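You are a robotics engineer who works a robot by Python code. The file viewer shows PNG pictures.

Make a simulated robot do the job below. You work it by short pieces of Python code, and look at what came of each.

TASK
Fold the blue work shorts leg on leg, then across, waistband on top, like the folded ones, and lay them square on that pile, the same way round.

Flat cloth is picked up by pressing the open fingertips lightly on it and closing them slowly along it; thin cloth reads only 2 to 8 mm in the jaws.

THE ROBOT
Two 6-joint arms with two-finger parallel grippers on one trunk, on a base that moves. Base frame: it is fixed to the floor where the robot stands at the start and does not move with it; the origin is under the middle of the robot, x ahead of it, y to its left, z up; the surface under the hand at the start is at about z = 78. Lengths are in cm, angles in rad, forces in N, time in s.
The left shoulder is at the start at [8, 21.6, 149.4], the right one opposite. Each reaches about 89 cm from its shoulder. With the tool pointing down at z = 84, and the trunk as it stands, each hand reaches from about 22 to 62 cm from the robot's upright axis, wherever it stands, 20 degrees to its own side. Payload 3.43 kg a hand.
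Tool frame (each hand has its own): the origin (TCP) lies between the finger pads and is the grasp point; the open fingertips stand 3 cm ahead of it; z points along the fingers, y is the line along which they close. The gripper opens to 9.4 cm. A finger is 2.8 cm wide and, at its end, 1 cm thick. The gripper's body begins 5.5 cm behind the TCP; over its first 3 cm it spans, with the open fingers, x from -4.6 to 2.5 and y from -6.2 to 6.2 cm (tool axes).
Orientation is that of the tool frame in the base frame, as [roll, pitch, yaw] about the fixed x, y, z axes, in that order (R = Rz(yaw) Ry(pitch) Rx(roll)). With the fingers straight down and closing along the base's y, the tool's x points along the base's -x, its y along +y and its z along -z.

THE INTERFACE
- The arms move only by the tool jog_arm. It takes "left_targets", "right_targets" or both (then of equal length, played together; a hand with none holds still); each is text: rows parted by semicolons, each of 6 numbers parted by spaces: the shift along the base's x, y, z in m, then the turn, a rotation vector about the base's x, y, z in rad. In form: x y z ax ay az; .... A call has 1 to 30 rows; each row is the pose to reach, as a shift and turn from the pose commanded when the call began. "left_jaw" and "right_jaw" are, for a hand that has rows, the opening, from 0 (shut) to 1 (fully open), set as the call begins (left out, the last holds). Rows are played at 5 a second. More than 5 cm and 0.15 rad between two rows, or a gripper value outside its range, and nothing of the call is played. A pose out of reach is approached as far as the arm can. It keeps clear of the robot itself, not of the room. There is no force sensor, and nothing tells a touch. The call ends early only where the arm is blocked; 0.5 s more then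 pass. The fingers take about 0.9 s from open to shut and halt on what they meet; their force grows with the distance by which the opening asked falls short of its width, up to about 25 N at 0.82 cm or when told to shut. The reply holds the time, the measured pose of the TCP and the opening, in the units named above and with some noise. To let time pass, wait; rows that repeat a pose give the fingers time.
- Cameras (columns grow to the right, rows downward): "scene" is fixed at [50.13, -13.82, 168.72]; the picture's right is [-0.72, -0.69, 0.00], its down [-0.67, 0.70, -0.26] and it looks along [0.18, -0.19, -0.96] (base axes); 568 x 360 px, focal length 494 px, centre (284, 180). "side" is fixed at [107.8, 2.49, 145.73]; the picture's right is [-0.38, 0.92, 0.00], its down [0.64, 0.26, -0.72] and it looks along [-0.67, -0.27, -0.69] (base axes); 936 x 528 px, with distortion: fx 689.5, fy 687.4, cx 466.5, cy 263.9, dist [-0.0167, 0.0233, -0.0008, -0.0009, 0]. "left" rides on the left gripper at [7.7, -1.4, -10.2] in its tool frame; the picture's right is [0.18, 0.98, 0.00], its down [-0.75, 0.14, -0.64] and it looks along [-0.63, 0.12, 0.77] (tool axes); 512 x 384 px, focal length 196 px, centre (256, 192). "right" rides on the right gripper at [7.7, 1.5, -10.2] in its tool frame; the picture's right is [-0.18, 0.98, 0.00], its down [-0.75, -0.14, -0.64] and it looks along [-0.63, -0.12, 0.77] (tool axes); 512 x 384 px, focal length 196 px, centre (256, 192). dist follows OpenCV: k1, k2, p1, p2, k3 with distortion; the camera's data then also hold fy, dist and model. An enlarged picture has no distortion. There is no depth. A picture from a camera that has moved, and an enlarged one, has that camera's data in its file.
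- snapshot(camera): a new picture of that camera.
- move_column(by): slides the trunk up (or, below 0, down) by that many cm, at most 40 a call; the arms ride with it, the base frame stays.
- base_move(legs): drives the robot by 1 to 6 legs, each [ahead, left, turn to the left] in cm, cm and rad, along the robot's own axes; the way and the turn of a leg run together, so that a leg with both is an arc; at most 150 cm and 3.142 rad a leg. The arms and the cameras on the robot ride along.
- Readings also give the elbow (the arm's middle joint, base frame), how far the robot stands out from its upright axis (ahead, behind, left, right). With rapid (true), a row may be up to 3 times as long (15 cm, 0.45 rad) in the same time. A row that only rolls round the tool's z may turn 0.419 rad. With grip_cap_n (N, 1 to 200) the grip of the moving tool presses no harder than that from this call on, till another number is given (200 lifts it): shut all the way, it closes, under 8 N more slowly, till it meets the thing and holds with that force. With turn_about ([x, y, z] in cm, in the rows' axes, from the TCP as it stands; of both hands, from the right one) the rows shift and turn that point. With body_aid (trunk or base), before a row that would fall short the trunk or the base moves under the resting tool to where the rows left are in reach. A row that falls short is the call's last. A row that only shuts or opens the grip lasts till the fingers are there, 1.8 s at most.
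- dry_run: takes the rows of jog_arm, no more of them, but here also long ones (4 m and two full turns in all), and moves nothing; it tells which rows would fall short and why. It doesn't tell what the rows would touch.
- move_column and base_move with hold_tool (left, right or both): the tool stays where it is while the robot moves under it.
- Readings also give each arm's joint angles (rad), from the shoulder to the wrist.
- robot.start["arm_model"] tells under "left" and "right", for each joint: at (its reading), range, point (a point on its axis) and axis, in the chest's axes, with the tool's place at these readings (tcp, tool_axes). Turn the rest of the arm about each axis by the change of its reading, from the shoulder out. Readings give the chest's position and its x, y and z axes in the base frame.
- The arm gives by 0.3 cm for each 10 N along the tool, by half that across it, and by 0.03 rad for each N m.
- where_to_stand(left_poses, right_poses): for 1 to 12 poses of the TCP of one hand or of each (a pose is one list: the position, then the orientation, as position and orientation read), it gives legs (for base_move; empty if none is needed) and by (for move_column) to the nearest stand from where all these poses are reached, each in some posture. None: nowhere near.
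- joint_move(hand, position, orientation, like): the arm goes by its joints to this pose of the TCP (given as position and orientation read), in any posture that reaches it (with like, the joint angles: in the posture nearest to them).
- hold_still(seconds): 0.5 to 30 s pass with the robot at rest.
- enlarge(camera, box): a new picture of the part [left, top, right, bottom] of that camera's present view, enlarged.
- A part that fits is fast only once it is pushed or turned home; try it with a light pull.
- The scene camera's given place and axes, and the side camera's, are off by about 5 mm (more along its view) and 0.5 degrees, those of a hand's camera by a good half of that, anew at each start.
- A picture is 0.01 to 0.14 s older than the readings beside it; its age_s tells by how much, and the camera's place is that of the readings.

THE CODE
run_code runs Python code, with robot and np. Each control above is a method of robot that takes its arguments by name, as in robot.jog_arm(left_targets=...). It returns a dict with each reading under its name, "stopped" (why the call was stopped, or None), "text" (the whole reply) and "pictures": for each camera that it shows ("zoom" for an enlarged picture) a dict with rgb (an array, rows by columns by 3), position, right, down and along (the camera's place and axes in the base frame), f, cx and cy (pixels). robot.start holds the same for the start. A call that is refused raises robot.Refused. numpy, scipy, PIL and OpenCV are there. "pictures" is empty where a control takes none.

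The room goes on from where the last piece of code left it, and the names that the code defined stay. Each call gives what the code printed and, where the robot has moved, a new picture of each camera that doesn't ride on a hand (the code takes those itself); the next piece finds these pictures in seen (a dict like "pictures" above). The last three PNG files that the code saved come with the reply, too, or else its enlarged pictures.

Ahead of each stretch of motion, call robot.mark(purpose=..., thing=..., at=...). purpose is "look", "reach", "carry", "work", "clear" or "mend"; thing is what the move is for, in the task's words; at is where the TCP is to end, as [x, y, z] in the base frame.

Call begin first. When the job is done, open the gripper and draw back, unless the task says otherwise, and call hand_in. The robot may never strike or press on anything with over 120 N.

Request:
begin()

```text
The code runs in /workdir/runs/start0.
t: 0.0
left_position: [53.22, 1.19, 107.66]
left_orientation: [-3.141, 0.0, -3.14]
left_finger_gap: 9.39
left_joint angles: [-0.424, 0.45, 0.0, 1.546, 0.0, -1.998, 0.424]
left_elbow: [25.4, 13.7, 118.4]
right_position: [45.58, -45.88, 99.2]
right_orientation: [3.14, -0.002, 3.142]
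right_finger_gap: 9.39
right_joint angles: [0.574, 0.265, 0.0, 1.557, 0.0, -1.824, -0.574]
right_elbow: [19.0, -28.7, 115.4]
trunk travel left (down, up): [-82.6, 1.4]
robot x, y, heading: [0.15, 0.49, 0.002]
stands out: [58.0, 33.0, 31.0, 52.0]
chest position: [0.03, -0.01, 149.39]
chest axes: [[1.0, 0.0, -0.0002], [0.0, 1.0, 0.0001], [0.0002, -0.0001, 1.0]]
at 0 s; pictures: scene, side
```

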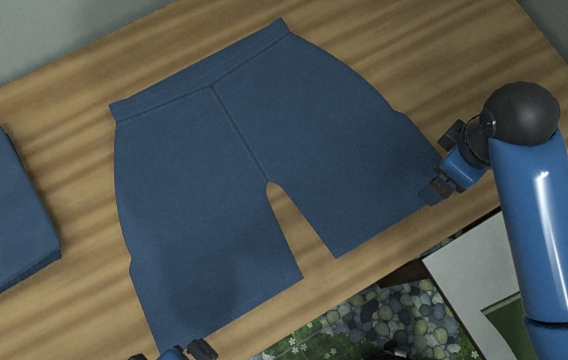

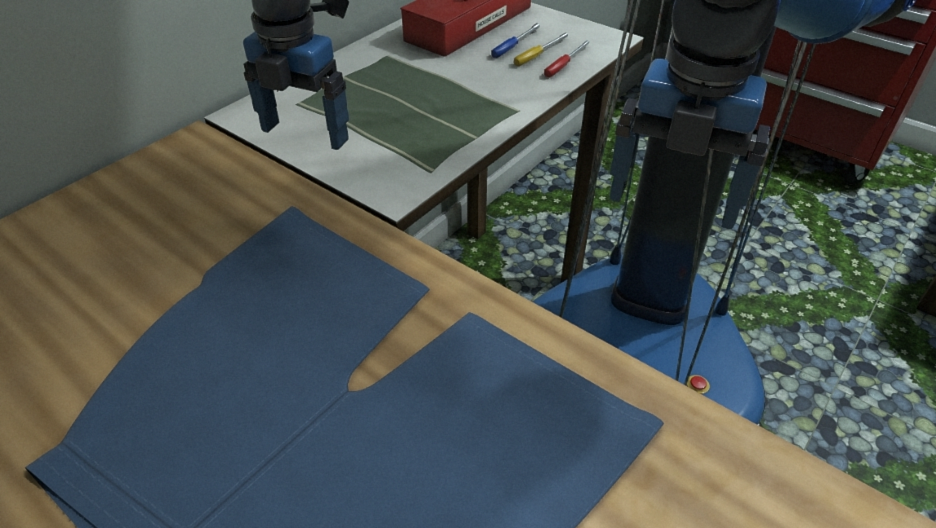

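```python
from PIL import Image
import json
print(robot.start.keys())
print(robot.start["arm_model"])
for c in ["left","right"]:
    r=robot.snapshot(camera=c)
    p=r["pictures"][c]
    print({k:v for k,v in p.items() if k!='rgb'})
    Image.fromarray(p['rgb']).resize((1024,768),Image.LANCZOS).save(f"{c}.png")
for c,p in robot.start['pictures'].items():
    print(c,{k:v for k,v in p.items() if k!='rgb'})
Image.fromarray(robot.start['pictures']['scene']['rgb']).resize((1704,1080),Image.LANCZOS).save("scene.png")
```

```text
dict_keys(['stopped', 'text', 't', 'left_position', 'left_orientation', 'left_finger_gap', 'left_joint angles', 'left_elbow', 'right_position', 'right_orientation', 'right_finger_gap', 'right_joint angles', 'right_elbow', 'trunk travel left (down, up)', 'robot x, y, heading', 'stands out', 'chest position', 'chest axes', 'pictures', 'arm_model'])
{'left': {'at': [-0.42324, 0.45117, 0.0, 1.54671, 0.00017, -1.99805, 0.42429], 'range': [[-1.8675, 1.8675], [-1.15192, 2.16421], [0.0, 0.0], [0.03491, 2.56563], [-2.86234, 2.86234], [-2.00713, 2.00713], [-3.00197, 3.00197]], 'point': [[7.96, 21.58, 10.21], [7.97, 21.58, 0.02], [12.29, 19.63, -9.76], [25.42, 13.72, -30.98], [35.25, 9.29, -30.14], [53.17, 1.22, -21.19], [53.17, 1.21, -28.19]], 'axis': [[-0.0002, 0.0001, 1.0], [-0.4107, -0.9118, 0.0], [0.0, 0.0, 0.0], [-0.4107, -0.9118, 0.0], [-0.8298, 0.3738, -0.4144], [-0.4108, -0.9117, 0.0002], [0.0, 0.0002, 1.0]], 'slides': [False, False, False, False, False, False, False], 'tcp': [53.17, 1.21, -41.69], 'tool_axes': [[-1.0, -0.001, 0.0], [-0.001, 1.0, -0.0002], [0.0, -0.0002, -1.0]]}, 'right': {'at': [0.57439, 0.26599, 0.0, 1.55631, -0.00035, -1.82422, -0.57456], 'range': [[-1.8675, 1.8675], [-1.15192, 2.16421], [0.0, 0.0], [0.03491, 2.56563], [-2.86234, 2.86234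], [-2.00713, 2.00713], [-3.00197, 3.00197]], 'point': [[7.96, -21.55, 10.21], [7.97, -21.55, 0.02], [10.37, -23.1, -10.47], [18.97, -28.67, -33.97], [28.01, -34.52, -35.02], [45.56, -45.88, -29.64], [45.55, -45.87, -36.64]], 'axis': [[0.0002, -0.0001, -1.0], [-0.5433, -0.8395, 0.0], [0.0, 0.0, 0.0], [-0.5433, -0.8395, 0.0], [0.8131, -0.5262, 0.249], [-0.5434, -0.8395, 0.0002], [-0.0016, 0.0007, -1.0]], 'slides': [False, False, False, False, False, False, False], 'tcp': [45.53, -45.86, -50.14], 'tool_axes': [[-1.0, 0.0, 0.0016], [0.0, 1.0, 0.0007], [-0.0016, 0.0007, -1.0]]}}
{'position': array([ 45.53,  -0.25, 117.79]), 'right': array([-1.846e-01,  9.828e-01, -8.000e-04]), 'down': array([0.7531, 0.1419, 0.6424]), 'along': array([ 0.6315,  0.118 , -0.7664]), 'f': 195.6, 'cx': 256.0, 'cy': 192.0, 'age_s': 0.101}
{'position': array([ 37.78, -44.38, 109.34]), 'right': array([1.847e-01, 9.828e-01, 4.000e-04]), 'down': array([ 0.754 , -0.1419,  0.6413]), 'along': array([ 0.6304, -0.1181, -0.7673]), 'f': 195.6, 'cx': 256.0, 'cy': 192.0, 'age_s': 0.094}
scene {'position': array([ 50.13, -13.82, 168.72]), 'right': array([-0.7206, -0.6933,  0.    ]), 'down': array([-0.669 ,  0.6954, -0.2625]), 'along': array([ 0.182 , -0.1892, -0.9649]), 'f': 494.5, 'cx': 284.0, 'cy': 180.0, 'age_s': 0.094}
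right {'position': array([ 37.78, -44.38, 109.34]), 'right': array([1.847e-01, 9.828e-01, 4.000e-04]), 'down': array([ 0.754 , -0.1419,  0.6413]), 'along': array([ 0.6304, -0.1181, -0.7673]), 'f': 195.6, 'cx': 256.0, 'cy': 192.0, 'age_s': 0.094}
left {'position': array([ 45.53,  -0.25, 117.79]), 'right': array([-1.846e-01,  9.828e-01, -8.000e-04]), 'down': array([0.7531, 0.1419, 0.6424]), 'along': array([ 0.6315,  0.118 , -0.7664]), 'f': 195.6, 'cx': 256.0, 'cy': 192.0, 'age_s': 0.101}
side {'position': array([107.8 ,   2.49, 145.73]), 'right': array([-0.3802,  0.9249,  0.    ]), 'down': array([ 0.6389,  0.2626, -0.7231]), 'along': array([-0.6688, -0.2749, -0.6908]), 'f': 689.5, 'cx': 466.5, 'cy': 263.9, 'fy': 687.4, 'dist': array([-0.0167,  0.0233, -0.0008, -0.0009,  0.    ]), 'model': 'radial', 'age_s': 0.113}
at 0 s; pictures: left.png, right.png, scene.png
```

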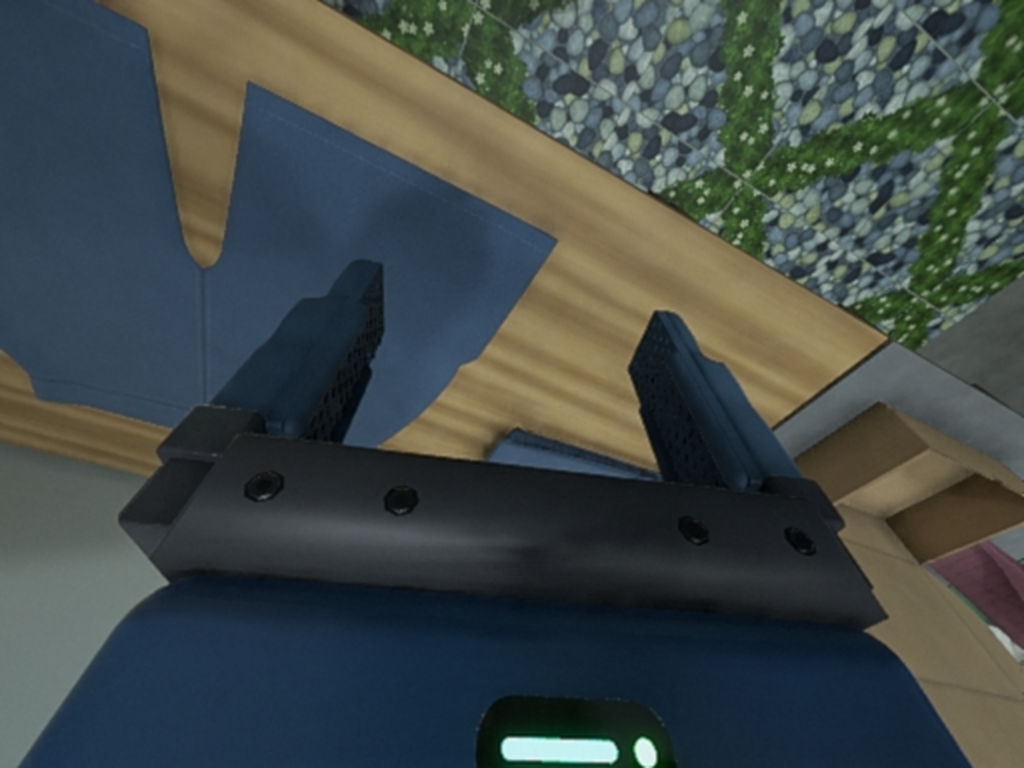

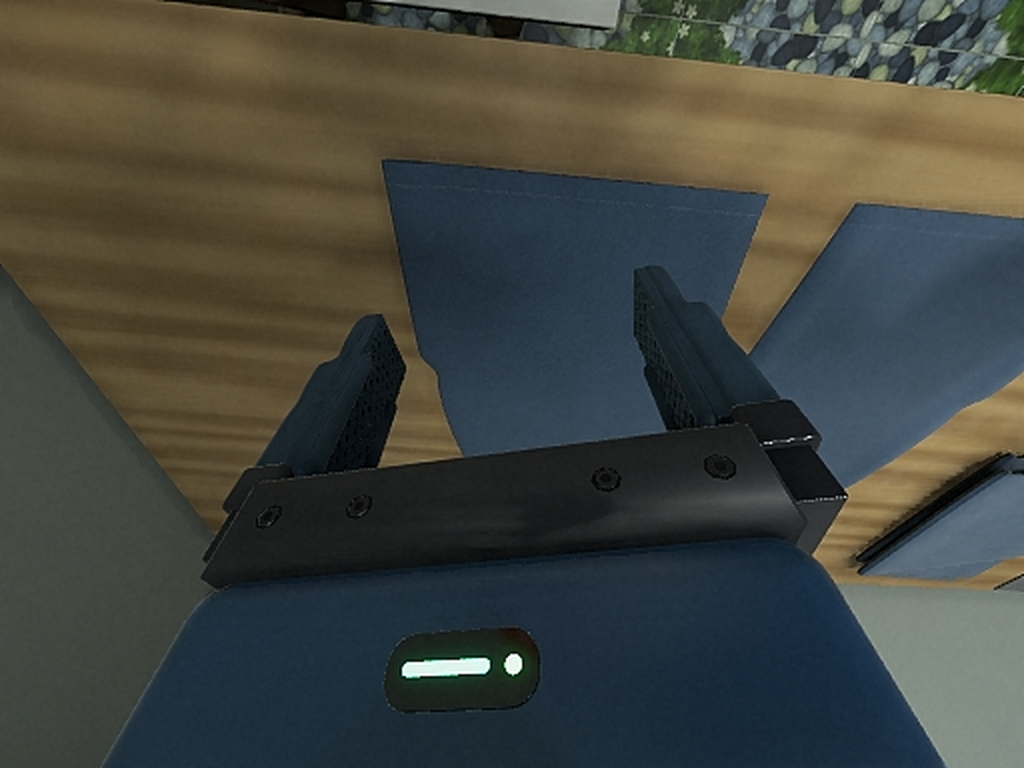

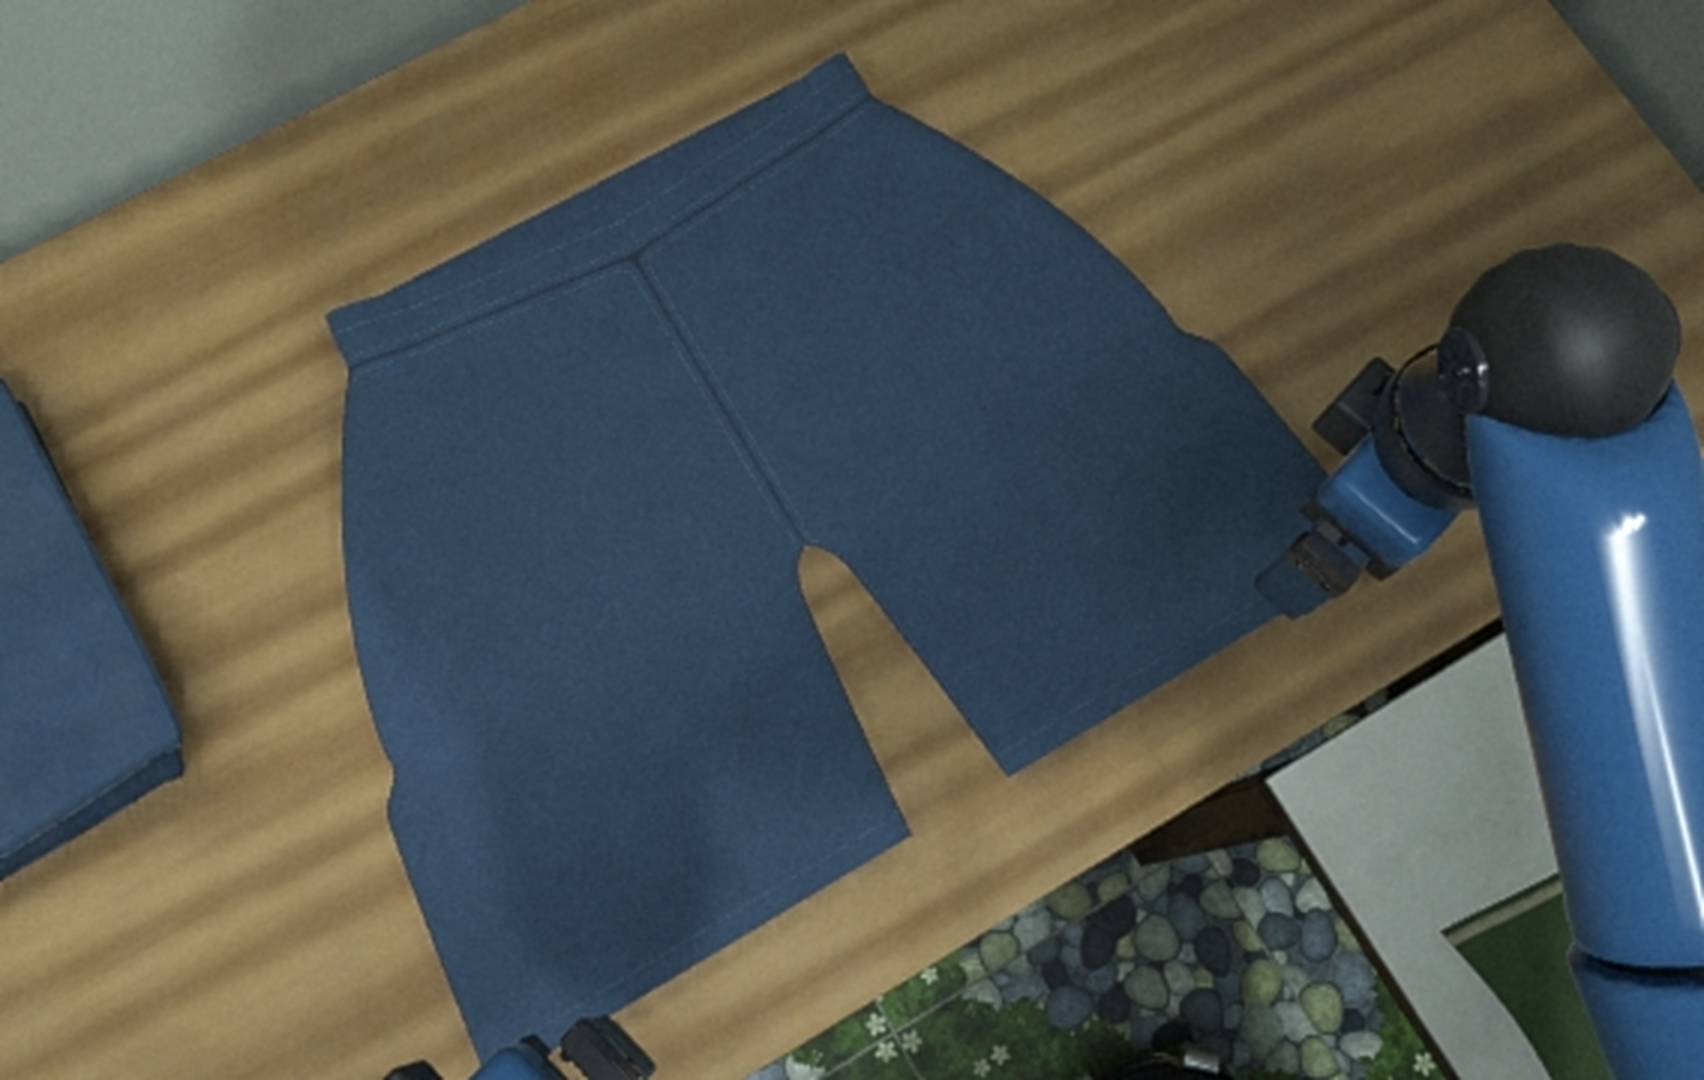

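```python
import cv2
from PIL import ImageDraw
def proj(p,P):
    P=np.asarray(P,float); d=P-p['position']
    z=d@p['along']; x=(d@p['right'])/z; y=(d@p['down'])/z
    if 'dist' in p and p['dist'] is not None:
        k1,k2,p1,p2,k3=p['dist']; r2=x*x+y*y
        rad=1+k1*r2+k2*r2**2+k3*r2**3
        x,y=x*rad+2*p1*x*y+p2*(r2+2*x*x), y*rad+p1*(r2+2*y*y)+2*p2*x*y
    u=p['cx']+p['f']*x; v=p['cy']+p.get('fy',p['f'])*y
    return np.stack([np.where(z>0,u,-1e4),np.where(z>0,v,-1e4)],-1)
def ray(p,u,v):
    x=(u-p['cx'])/p['f']; y=(v-p['cy'])/p.get('fy',p['f'])
    if 'dist' in p and p['dist'] is not None:
        x,y=cv2.undistortPoints(np.array([[[x,y]]],float),np.eye(3),np.array(p['dist'],float))[0,0]
    d=p['along']+x*p['right']+y*p['down']; return d/np.linalg.norm(d)
def bp(p,u,v,z=78):
    d=ray(p,u,v); return p['position']+d*(z-p['position'][2])/d[2]
def ortho(p,z=78,xr=(20,120),yr=(-80,60),s=8,grid=True):
    # up = +x, left = +y
    xs=xr[1]-(np.arange(int((xr[1]-xr[0])*s))+.5)/s; ys=yr[1]-(np.arange(int((yr[1]-yr[0])*s))+.5)/s
    X,Y=np.meshgrid(xs,ys,indexing='ij')
    uv=proj(p,np.stack([X,Y,np.full_like(X,z)],-1)).astype(np.float32)
    im=cv2.remap(np.ascontiguousarray(p['rgb']),uv[...,0]-.5,uv[...,1]-.5,cv2.INTER_CUBIC)
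    I=Image.fromarray(im)
    if grid:
        d=ImageDraw.Draw(I,'RGBA')
        for x in range(int(np.ceil(xr[0]/10))*10,int(xr[1])+1,10):
            d.line([(0,(xr[1]-x)*s),(I.width,(xr[1]-x)*s)],fill=(255,255,0,70)); d.text((2,(xr[1]-x)*s),f"x{x}",fill=(255,255,0,255))
        for y in range(int(np.ceil(yr[0]/10))*10,int(yr[1])+1,10):
            d.line([((yr[1]-y)*s,0),((yr[1]-y)*s,I.height)],fill=(255,255,0,70)); d.text(((yr[1]-y)*s+2,2),f"y{y}",fill=(255,255,0,255))
    return I
P0=robot.start['pictures']
ortho(P0['scene']).save('o_scene.png')
ortho(P0['left']).save('o_left.png')
ortho(P0['right']).save('o_right.png')
```

```text
at 0 s; pictures: o_scene.png, o_left.png, o_right.png
```

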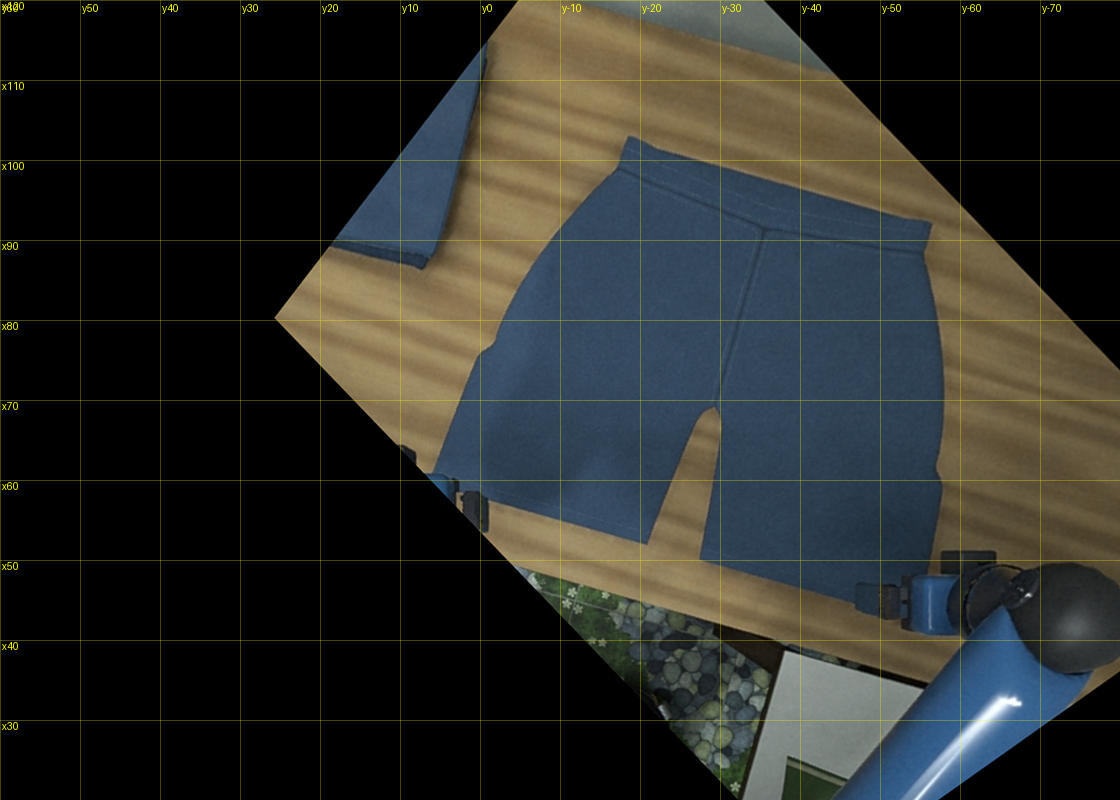

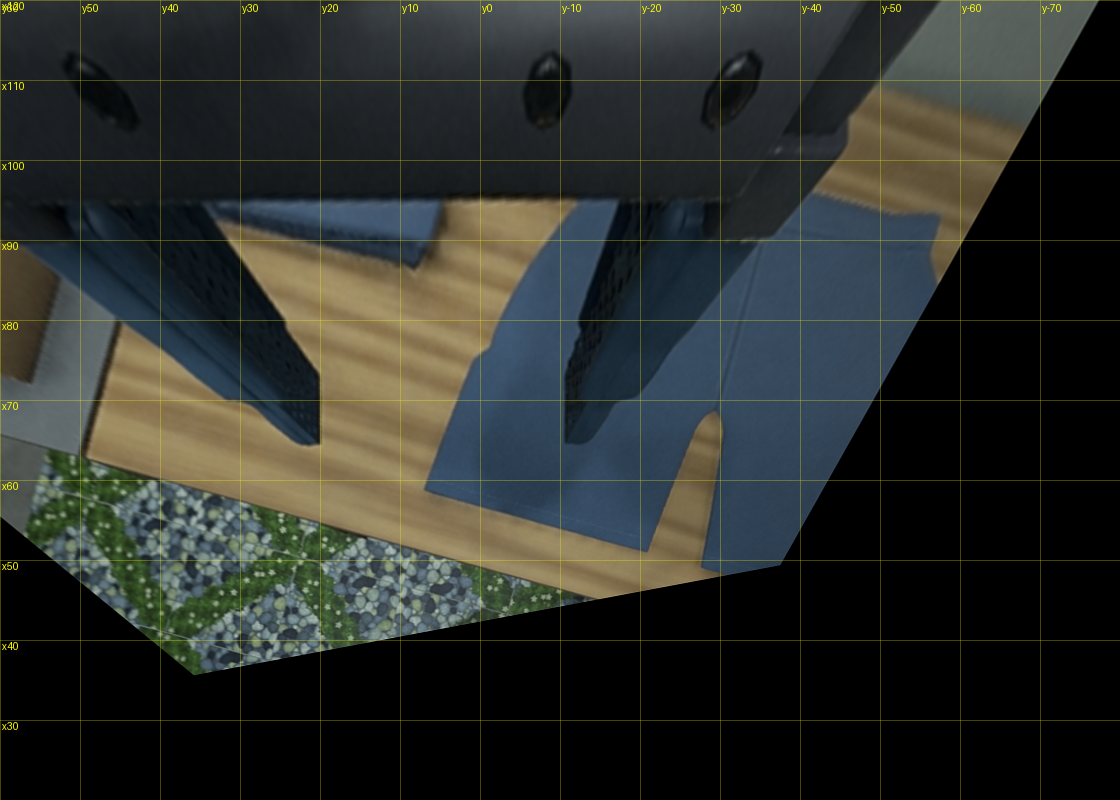

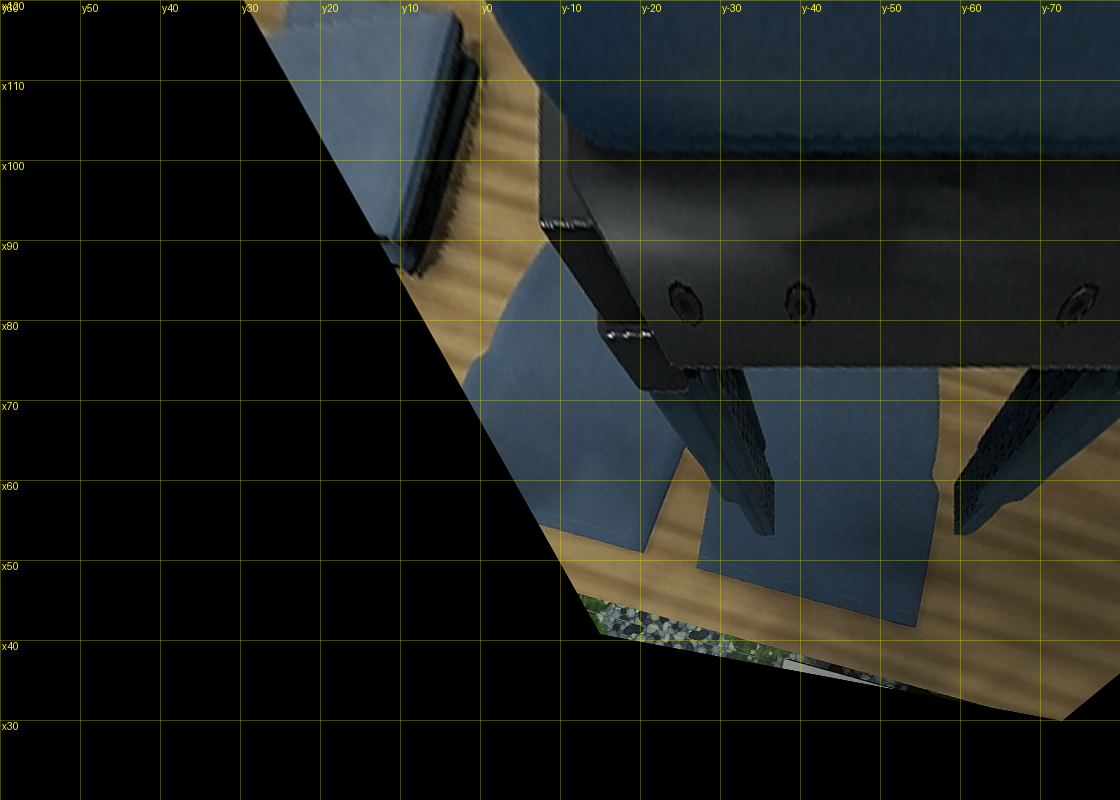

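```python
def zoom(cam,box,name=None):
    r=robot.enlarge(camera=cam,box=box); p=r['pictures']['zoom']
    if name: Image.fromarray(p['rgb']).save(name)
    return p
z1=zoom('right',[416,210,512,306],'z1.png')
z2=zoom('left',[235,190,345,260],'z2.png')
z3=zoom('scene',[0,110,130,300],'z3.png')
print(z1['rgb'].shape,z2['rgb'].shape,z3['rgb'].shape)
```

```text
(384, 512, 3) (384, 512, 3) (360, 568, 3)
at 0 s; pictures: z1.png, z2.png, z3.png
```

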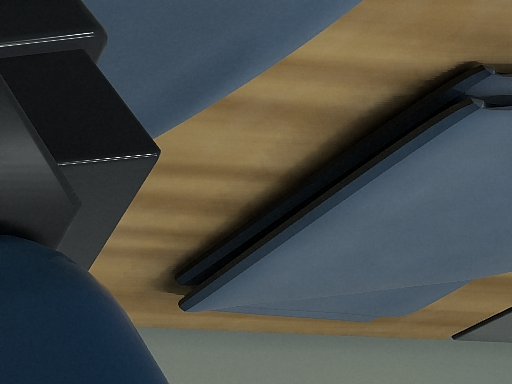

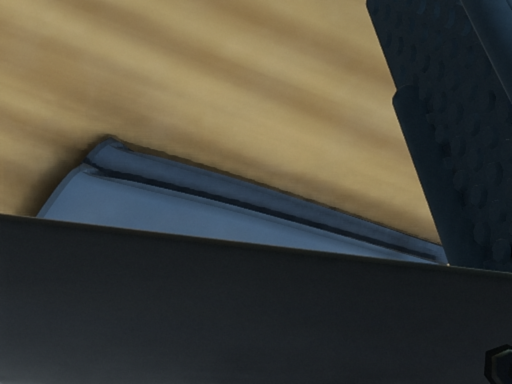

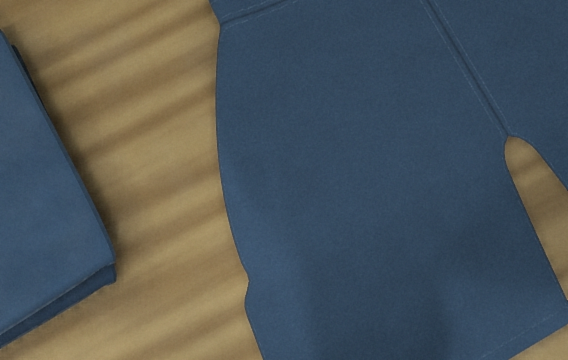

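```python
z1b=zoom('right',[430,245,512,306.5])
z1c=zoom('right',[448,215,512,263])
print({k:v for k,v in z1.items() if k!='rgb'})
I=ortho(z1,z=81,xr=(75,125),yr=(-10,45),s=16); I.save('a.png')
Image.fromarray(z1b['rgb']).resize((1280,960),Image.LANCZOS).save('b.png')
Image.fromarray(z1c['rgb']).resize((1280,960),Image.LANCZOS).save('c.png')
```

```text
{'position': array([ 37.78, -44.38, 109.34]), 'right': array([1.847e-01, 9.828e-01, 4.000e-04]), 'down': array([ 0.754 , -0.1419,  0.6413]), 'along': array([ 0.6304, -0.1181, -0.7673]), 'f': 782.4, 'cx': -512.0, 'cy': -72.0, 'age_s': 0.094}
at 0 s; pictures: a.png, b.png, c.png
```

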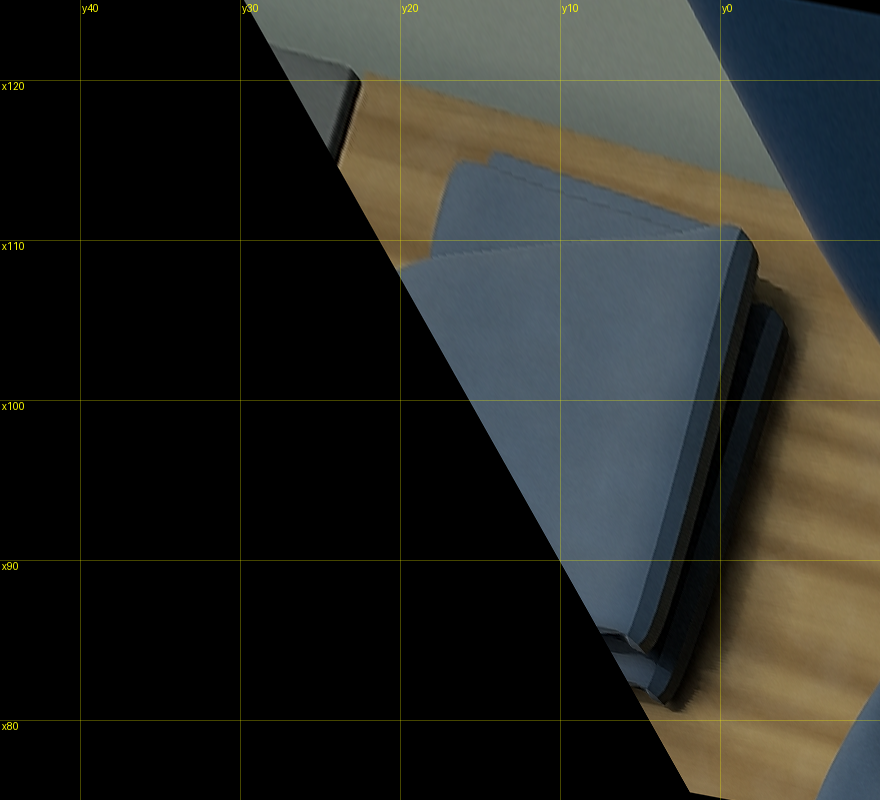

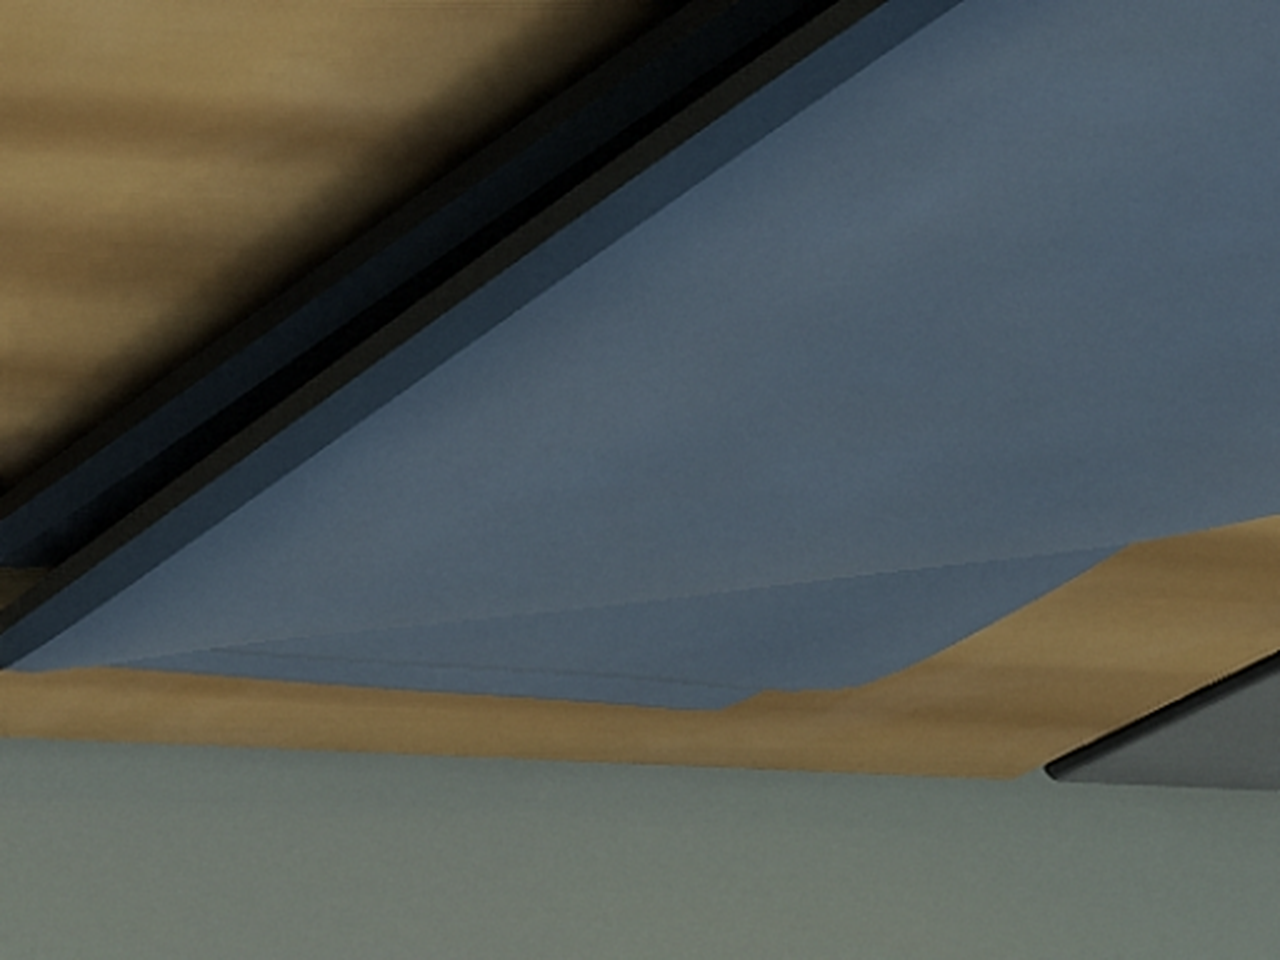

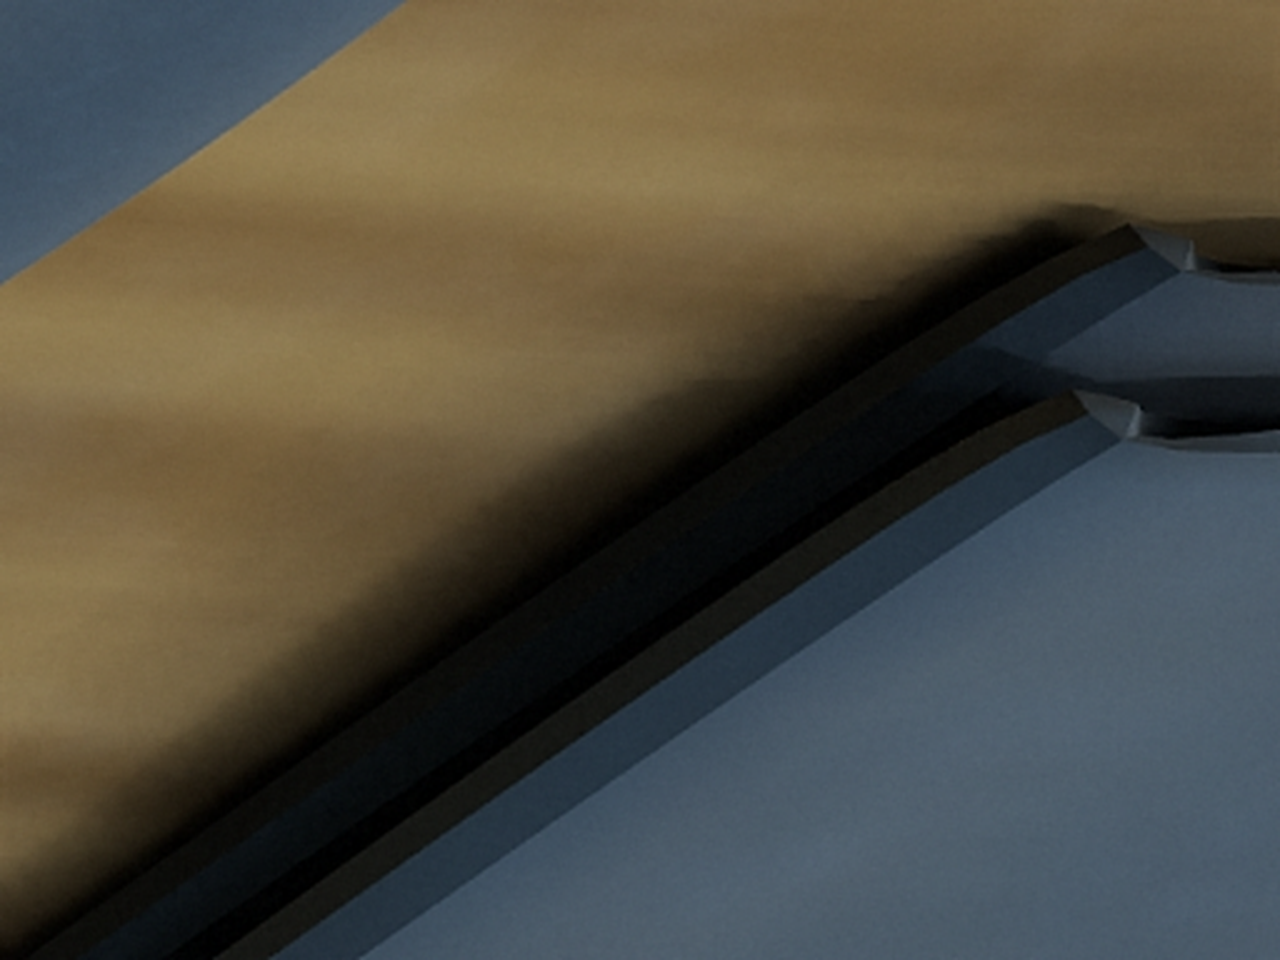

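```python
def tri(obs):
    A=np.zeros((3,3)); b=np.zeros(3)
    for p,u,v in obs:
        d=ray(p,u,v); M=np.eye(3)-np.outer(d,d); A+=M; b+=M@p['position']
    X=np.linalg.solve(A,b)
    return X.round(2),[round(float(np.linalg.norm(np.cross(X-p['position'],ray(p,u,v)))),2) for p,u,v in obs]
S,D,L,R=P0['scene'],P0['side'],P0['left'],P0['right']
print('R inner hem',tri([(S,1009/3,776/3),(D,429.5,289.5),(L,147/2,29/2),(R,768/2,195/2)]))
print('L inner hem',tri([(S,911/3,833/3),(D,470.5,312.5),(L,248/2,81/2),(R,857/2,203/2)]))
print('R outer hem',tri([(D,292.5,207),(R,383/2,160/2)]))
print('L outer hem',tri([(D,663,423.5),(L,557/2,240/2)]))
print('crotch',tri([(S,806/3,544/3),(D,349,390),(L,204/2,269/2)]))
print('R waist',tri([(S,843/3,53/3),(D,26,468)]))
print('white corner',tri([(S,1266/3,778/3),(D,398,223)]))
z=zoom('side',[480,130,840,440]); Image.fromarray(z['rgb']).save('a.png')
ortho(D,z=20,xr=(-50,60),yr=(-60,60),s=8).save('b.png')
ortho(D,z=78,xr=(-40,110),yr=(-100,40),s=7).save('c.png')
```

```text
R inner hem (array([ 49.31, -27.28,  78.32]), [0.78, 0.27, 0.28, 0.37])
L inner hem (array([ 51.18, -20.61,  78.32]), [0.88, 0.37, 0.27, 0.41])
R outer hem (array([ 41.42, -53.94,  78.78]), [0.16, 0.16])
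L outer hem (array([58.58,  6.6 , 78.51]), [0.15, 0.15])
crotch (array([ 68.52, -28.94,  78.82]), [0.55, 0.32, 0.29])
R waist (array([ 90.85, -55.14,  80.03]), [0.4, 0.4])
white corner (array([ 38.69, -37.56,  78.76]), [0.49, 0.49])
at 0 s; pictures: a.png, b.png, c.png
```

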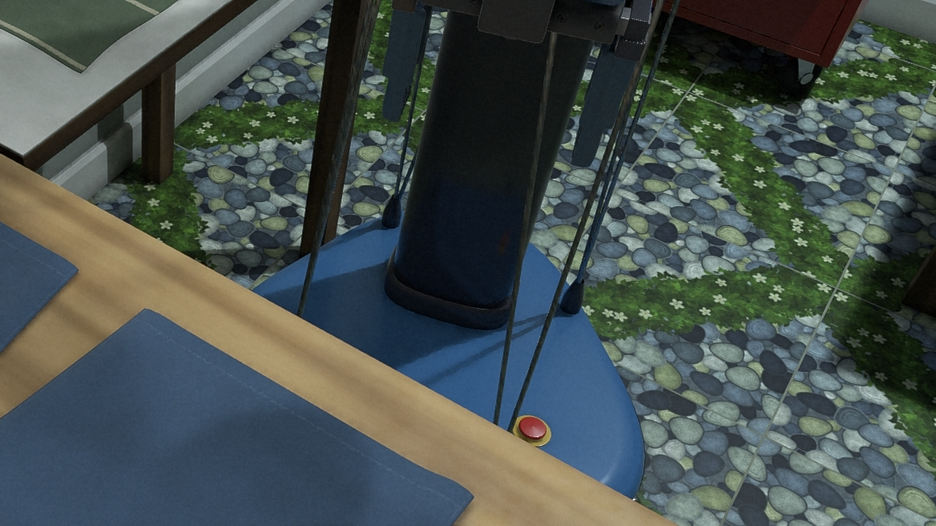

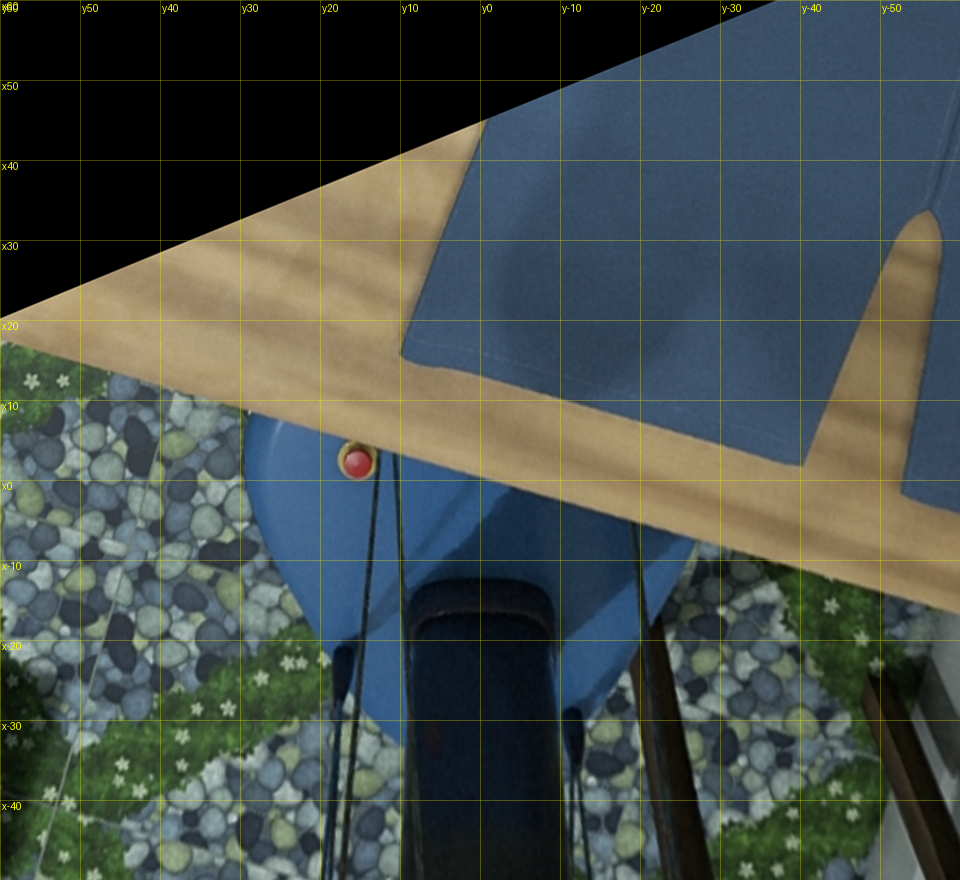

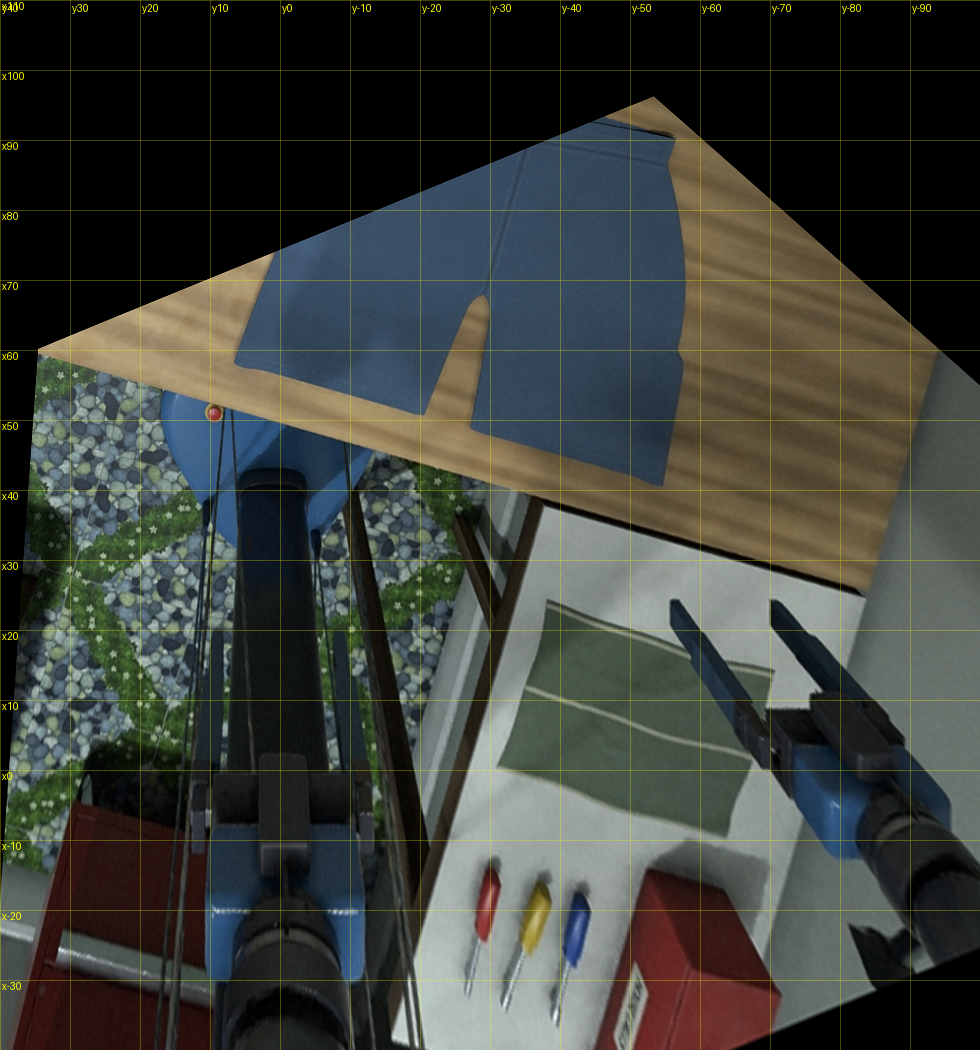

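```python
z=zoom('side',[0,420,190,527]); Image.fromarray(z['rgb']).save('a.png')
z=zoom('scene',[60,0,380,200]); Image.fromarray(z['rgb']).resize((1420,900),Image.LANCZOS).save('b.png')
z=zoom('right',[170,60,298,156]); Image.fromarray(z['rgb']).resize((1024,768),Image.LANCZOS).save('c.png')
```

```text
at 0 s; pictures: a.png, b.png, c.png
```

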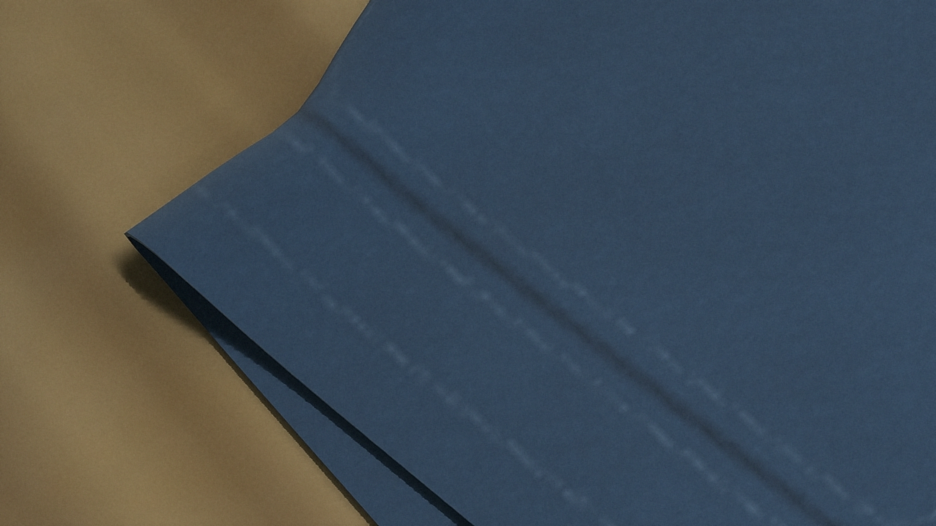

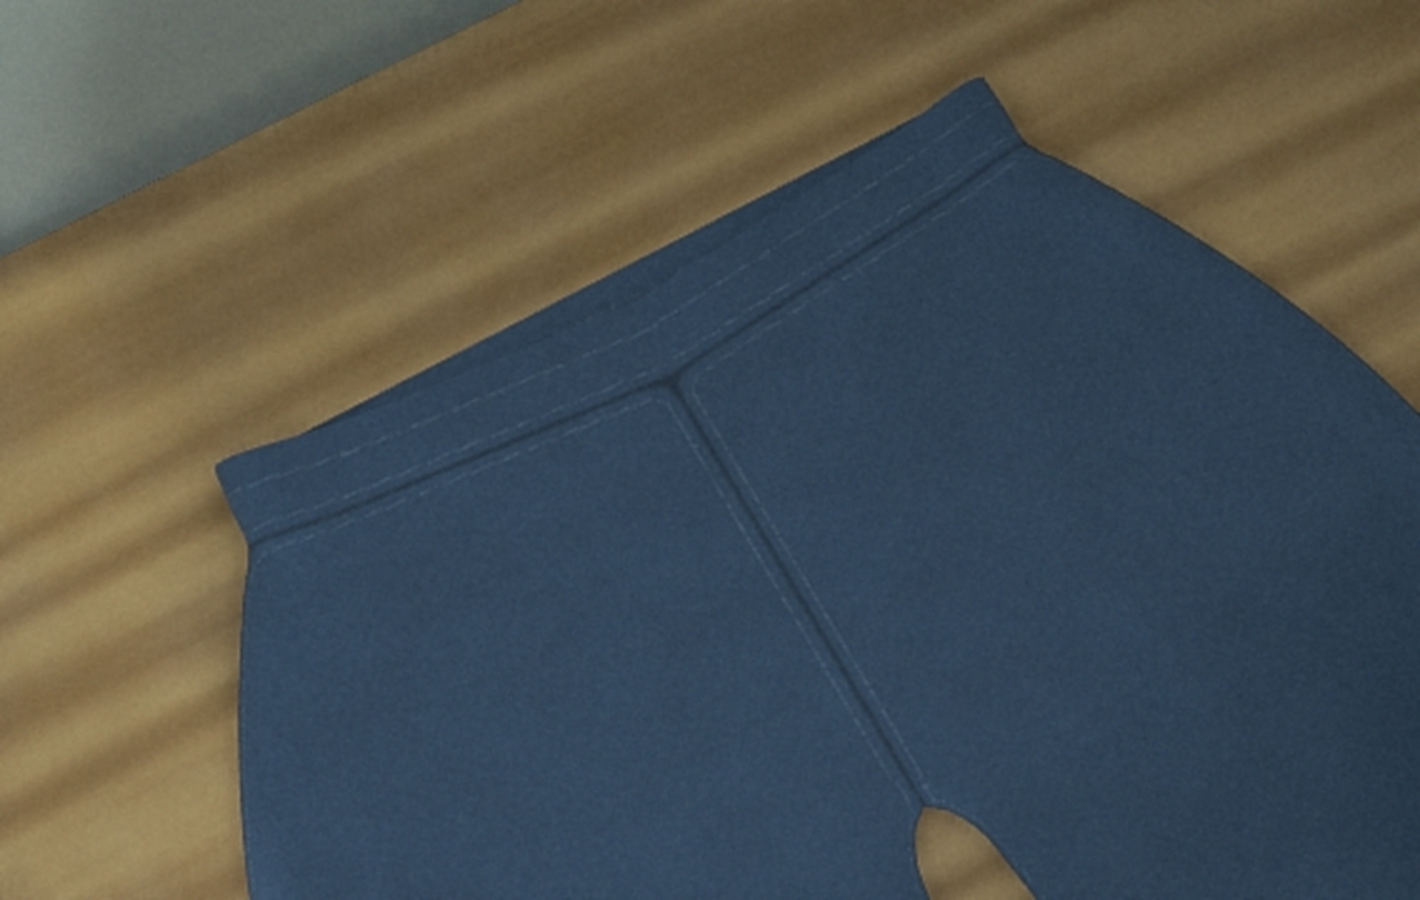

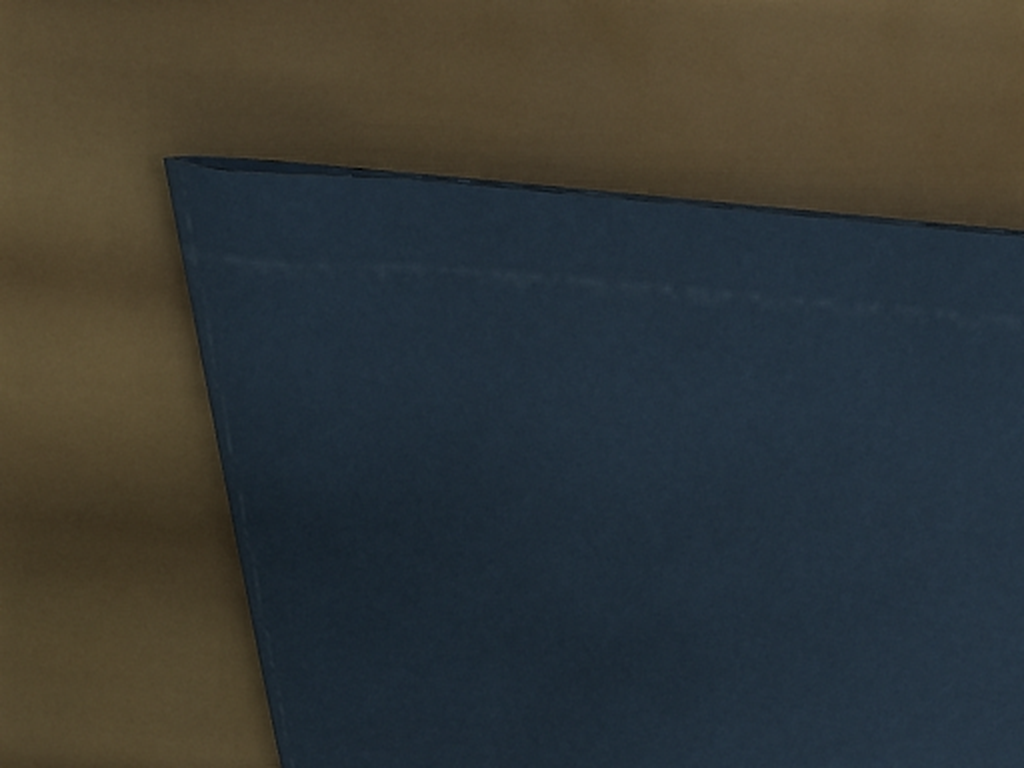

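```python
from scipy.spatial.transform import Rotation as Rot, Slerp
from scipy.optimize import least_squares
AM=robot.start['arm_model']
IDX=[0,1,3,4,5,6]
def fk(side,q):
    m=AM[side]; Rm=np.eye(3); t=np.zeros(3); pts=[]
    for i in range(7):
        p=np.array(m['point'][i]); a=np.array(m['axis'][i])
        pts.append(Rm@p+t)
        if i==2: continue
        Ri=Rot.from_rotvec(a/np.linalg.norm(a)*(q[i]-m['at'][i])).as_matrix()
        t=t+Rm@(p-Ri@p); Rm=Rm@Ri
    return Rm@np.array(m['tcp'])+t, Rm@np.array(m['tool_axes']).T, pts
def ik(side,p,Rt,q0=None):
    m=AM[side]; q0=np.array(m['at'] if q0 is None else q0,float)
    lo=np.array([m['range'][i][0] for i in IDX]); hi=np.array([m['range'][i][1] for i in IDX])
    def f(x):
        q=np.zeros(7); q[IDX]=x; P,Rm,_=fk(side,q)
        return np.r_[P-p,20*Rot.from_matrix(Rm@Rt.T).as_rotvec()]
    s=least_squares(f,np.clip(q0[IDX],lo+1e-3,hi-1e-3),bounds=(lo,hi),xtol=1e-5,ftol=1e-5)
    q=np.zeros(7); q[IDX]=s.x
    return q,np.linalg.norm(s.fun),float(np.min(np.minimum(s.x-lo,hi-s.x)))
for s in ['left','right']:
    P,Rm,pts=fk(s,robot.start[s+'_joint angles']); print(P,Rm.round(2).tolist())
# table frame
e1=bp(L,320/2,0,78); e2=bp(L,888/2,341/2,78); e3=bp(D,700,400,78)
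print(e1,e2,np.degrees(np.arctan2(e2[0]-e1[0],e2[1]-e1[1])))
hl=tri([(D,663,423.5),(L,557/2,240/2)])[0]; hr=tri([(D,292.5,207),(R,383/2,160/2)])[0]
print(np.degrees(np.arctan2(hl[0]-hr[0],hl[1]-hr[1])))
TH=-np.radians(15.6)
U=np.array([np.cos(TH),np.sin(TH),0]); V=np.array([-np.sin(TH),np.cos(TH),0]); Z=np.array([0,0,1.])
def W(u,v,z=0): return u*U+v*V+z*Z
def T(P): P=np.asarray(P,float); return np.array([P@U,P@V,P[2]]).round(2)
print('edge',T(e1),T(e2),'hems',T(hl),T(hr))
for n,(a,b,zz) in dict(wl=(327,316,79.5),wr=(843,53,79.5),wl2=(350,373,78.6),wr2=(872,98,78.6),cr=(806,544,78.5),wc=(638,260,78.5),hir=(1009,776,78.4),hil=(911,833,78.4),pile_bot=(183,773,79),pile_top=(179,741,81.5),pile_far=(3,378,81.5),far_edge=(250,140,78)).items():
    print(n,T(bp(S,a/3,b/3,zz)))
print('white',T([38.69,-37.56,78.76]),T(bp(D,643,38,78.5)))
for zz in [0,10,20,40,60]: print('front leg',zz,T(bp(S,1140/3,850/3,zz)))
print(robot.start['text'])
```

```text
[ 53.10527811   1.20135464 -41.76958028] [[-1.0, -0.0, -0.0], [-0.0, 1.0, 0.0], [0.0, 0.0, -1.0]]
[ 45.51469613 -45.82105898 -50.16245376] [[-1.0, 0.0, -0.0], [0.0, 1.0, 0.0], [0.0, 0.0, -1.0]]
[ 45.04172113 -14.59929864  78.        ] [63.16440277 49.47755674 78.        ] 15.792349436830008
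15.825326335730777
edge [47.31 -1.95 78.  ] [47.53 64.64 78.  ] hems [54.65 22.11 78.51] [ 54.4  -40.81  78.78]
wl [103.24   9.59  79.5 ]
wr [102.99 -29.16  79.5 ]
wl2 [99.36 10.1  78.6 ]
wr2 [ 99.47 -29.39  78.6 ]
cr [74.39 -9.66 78.5 ]
wc [96.98 -9.83 78.5 ]
hir [ 55.61 -12.98  78.4 ]
hil [55.71 -6.12 78.4 ]
pile_bot [80.94 29.79 79.  ]
pile_top [81.97 28.41 81.5 ]
pile_far [108.59  28.7   81.5 ]
far_edge [118.59   8.72  78.  ]
white [ 47.37 -25.77  78.76] [-31.58 -25.34  78.5 ]
front leg 0 [ 44.37 -32.62  -0.  ]
front leg 10 [ 44.83 -30.68  10.  ]
front leg 20 [ 45.28 -28.73  20.  ]
front leg 40 [ 46.18 -24.85  40.  ]
front leg 60 [ 47.09 -20.96  60.  ]
t: 0.0
left_position: [53.22, 1.19, 107.66]
left_orientation: [-3.141, 0.0, -3.14]
left_finger_gap: 9.39
left_joint angles: [-0.424, 0.45, 0.0, 1.546, 0.0, -1.998, 0.424]
left_elbow: [25.4, 13.7, 118.4]
right_position: [45.58, -45.88, 99.2]
right_orientation: [3.14, -0.002, 3.142]
right_finger_gap: 9.39
right_joint angles: [0.574, 0.265, 0.0, 1.557, 0.0, -1.824, -0.574]
right_elbow: [19.0, -28.7, 115.4]
trunk travel left (down, up): [-82.6, 1.4]
robot x, y, heading: [0.15, 0.49, 0.002]
stands out: [58.0, 33.0, 31.0, 52.0]
chest position: [0.03, -0.01, 149.39]
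chest axes: [[1.0, 0.0, -0.0002], [0.0, 1.0, 0.0001], [0.0002, -0.0001, 1.0]]
at 0 s; pictures: none, as the robot has not moved
```

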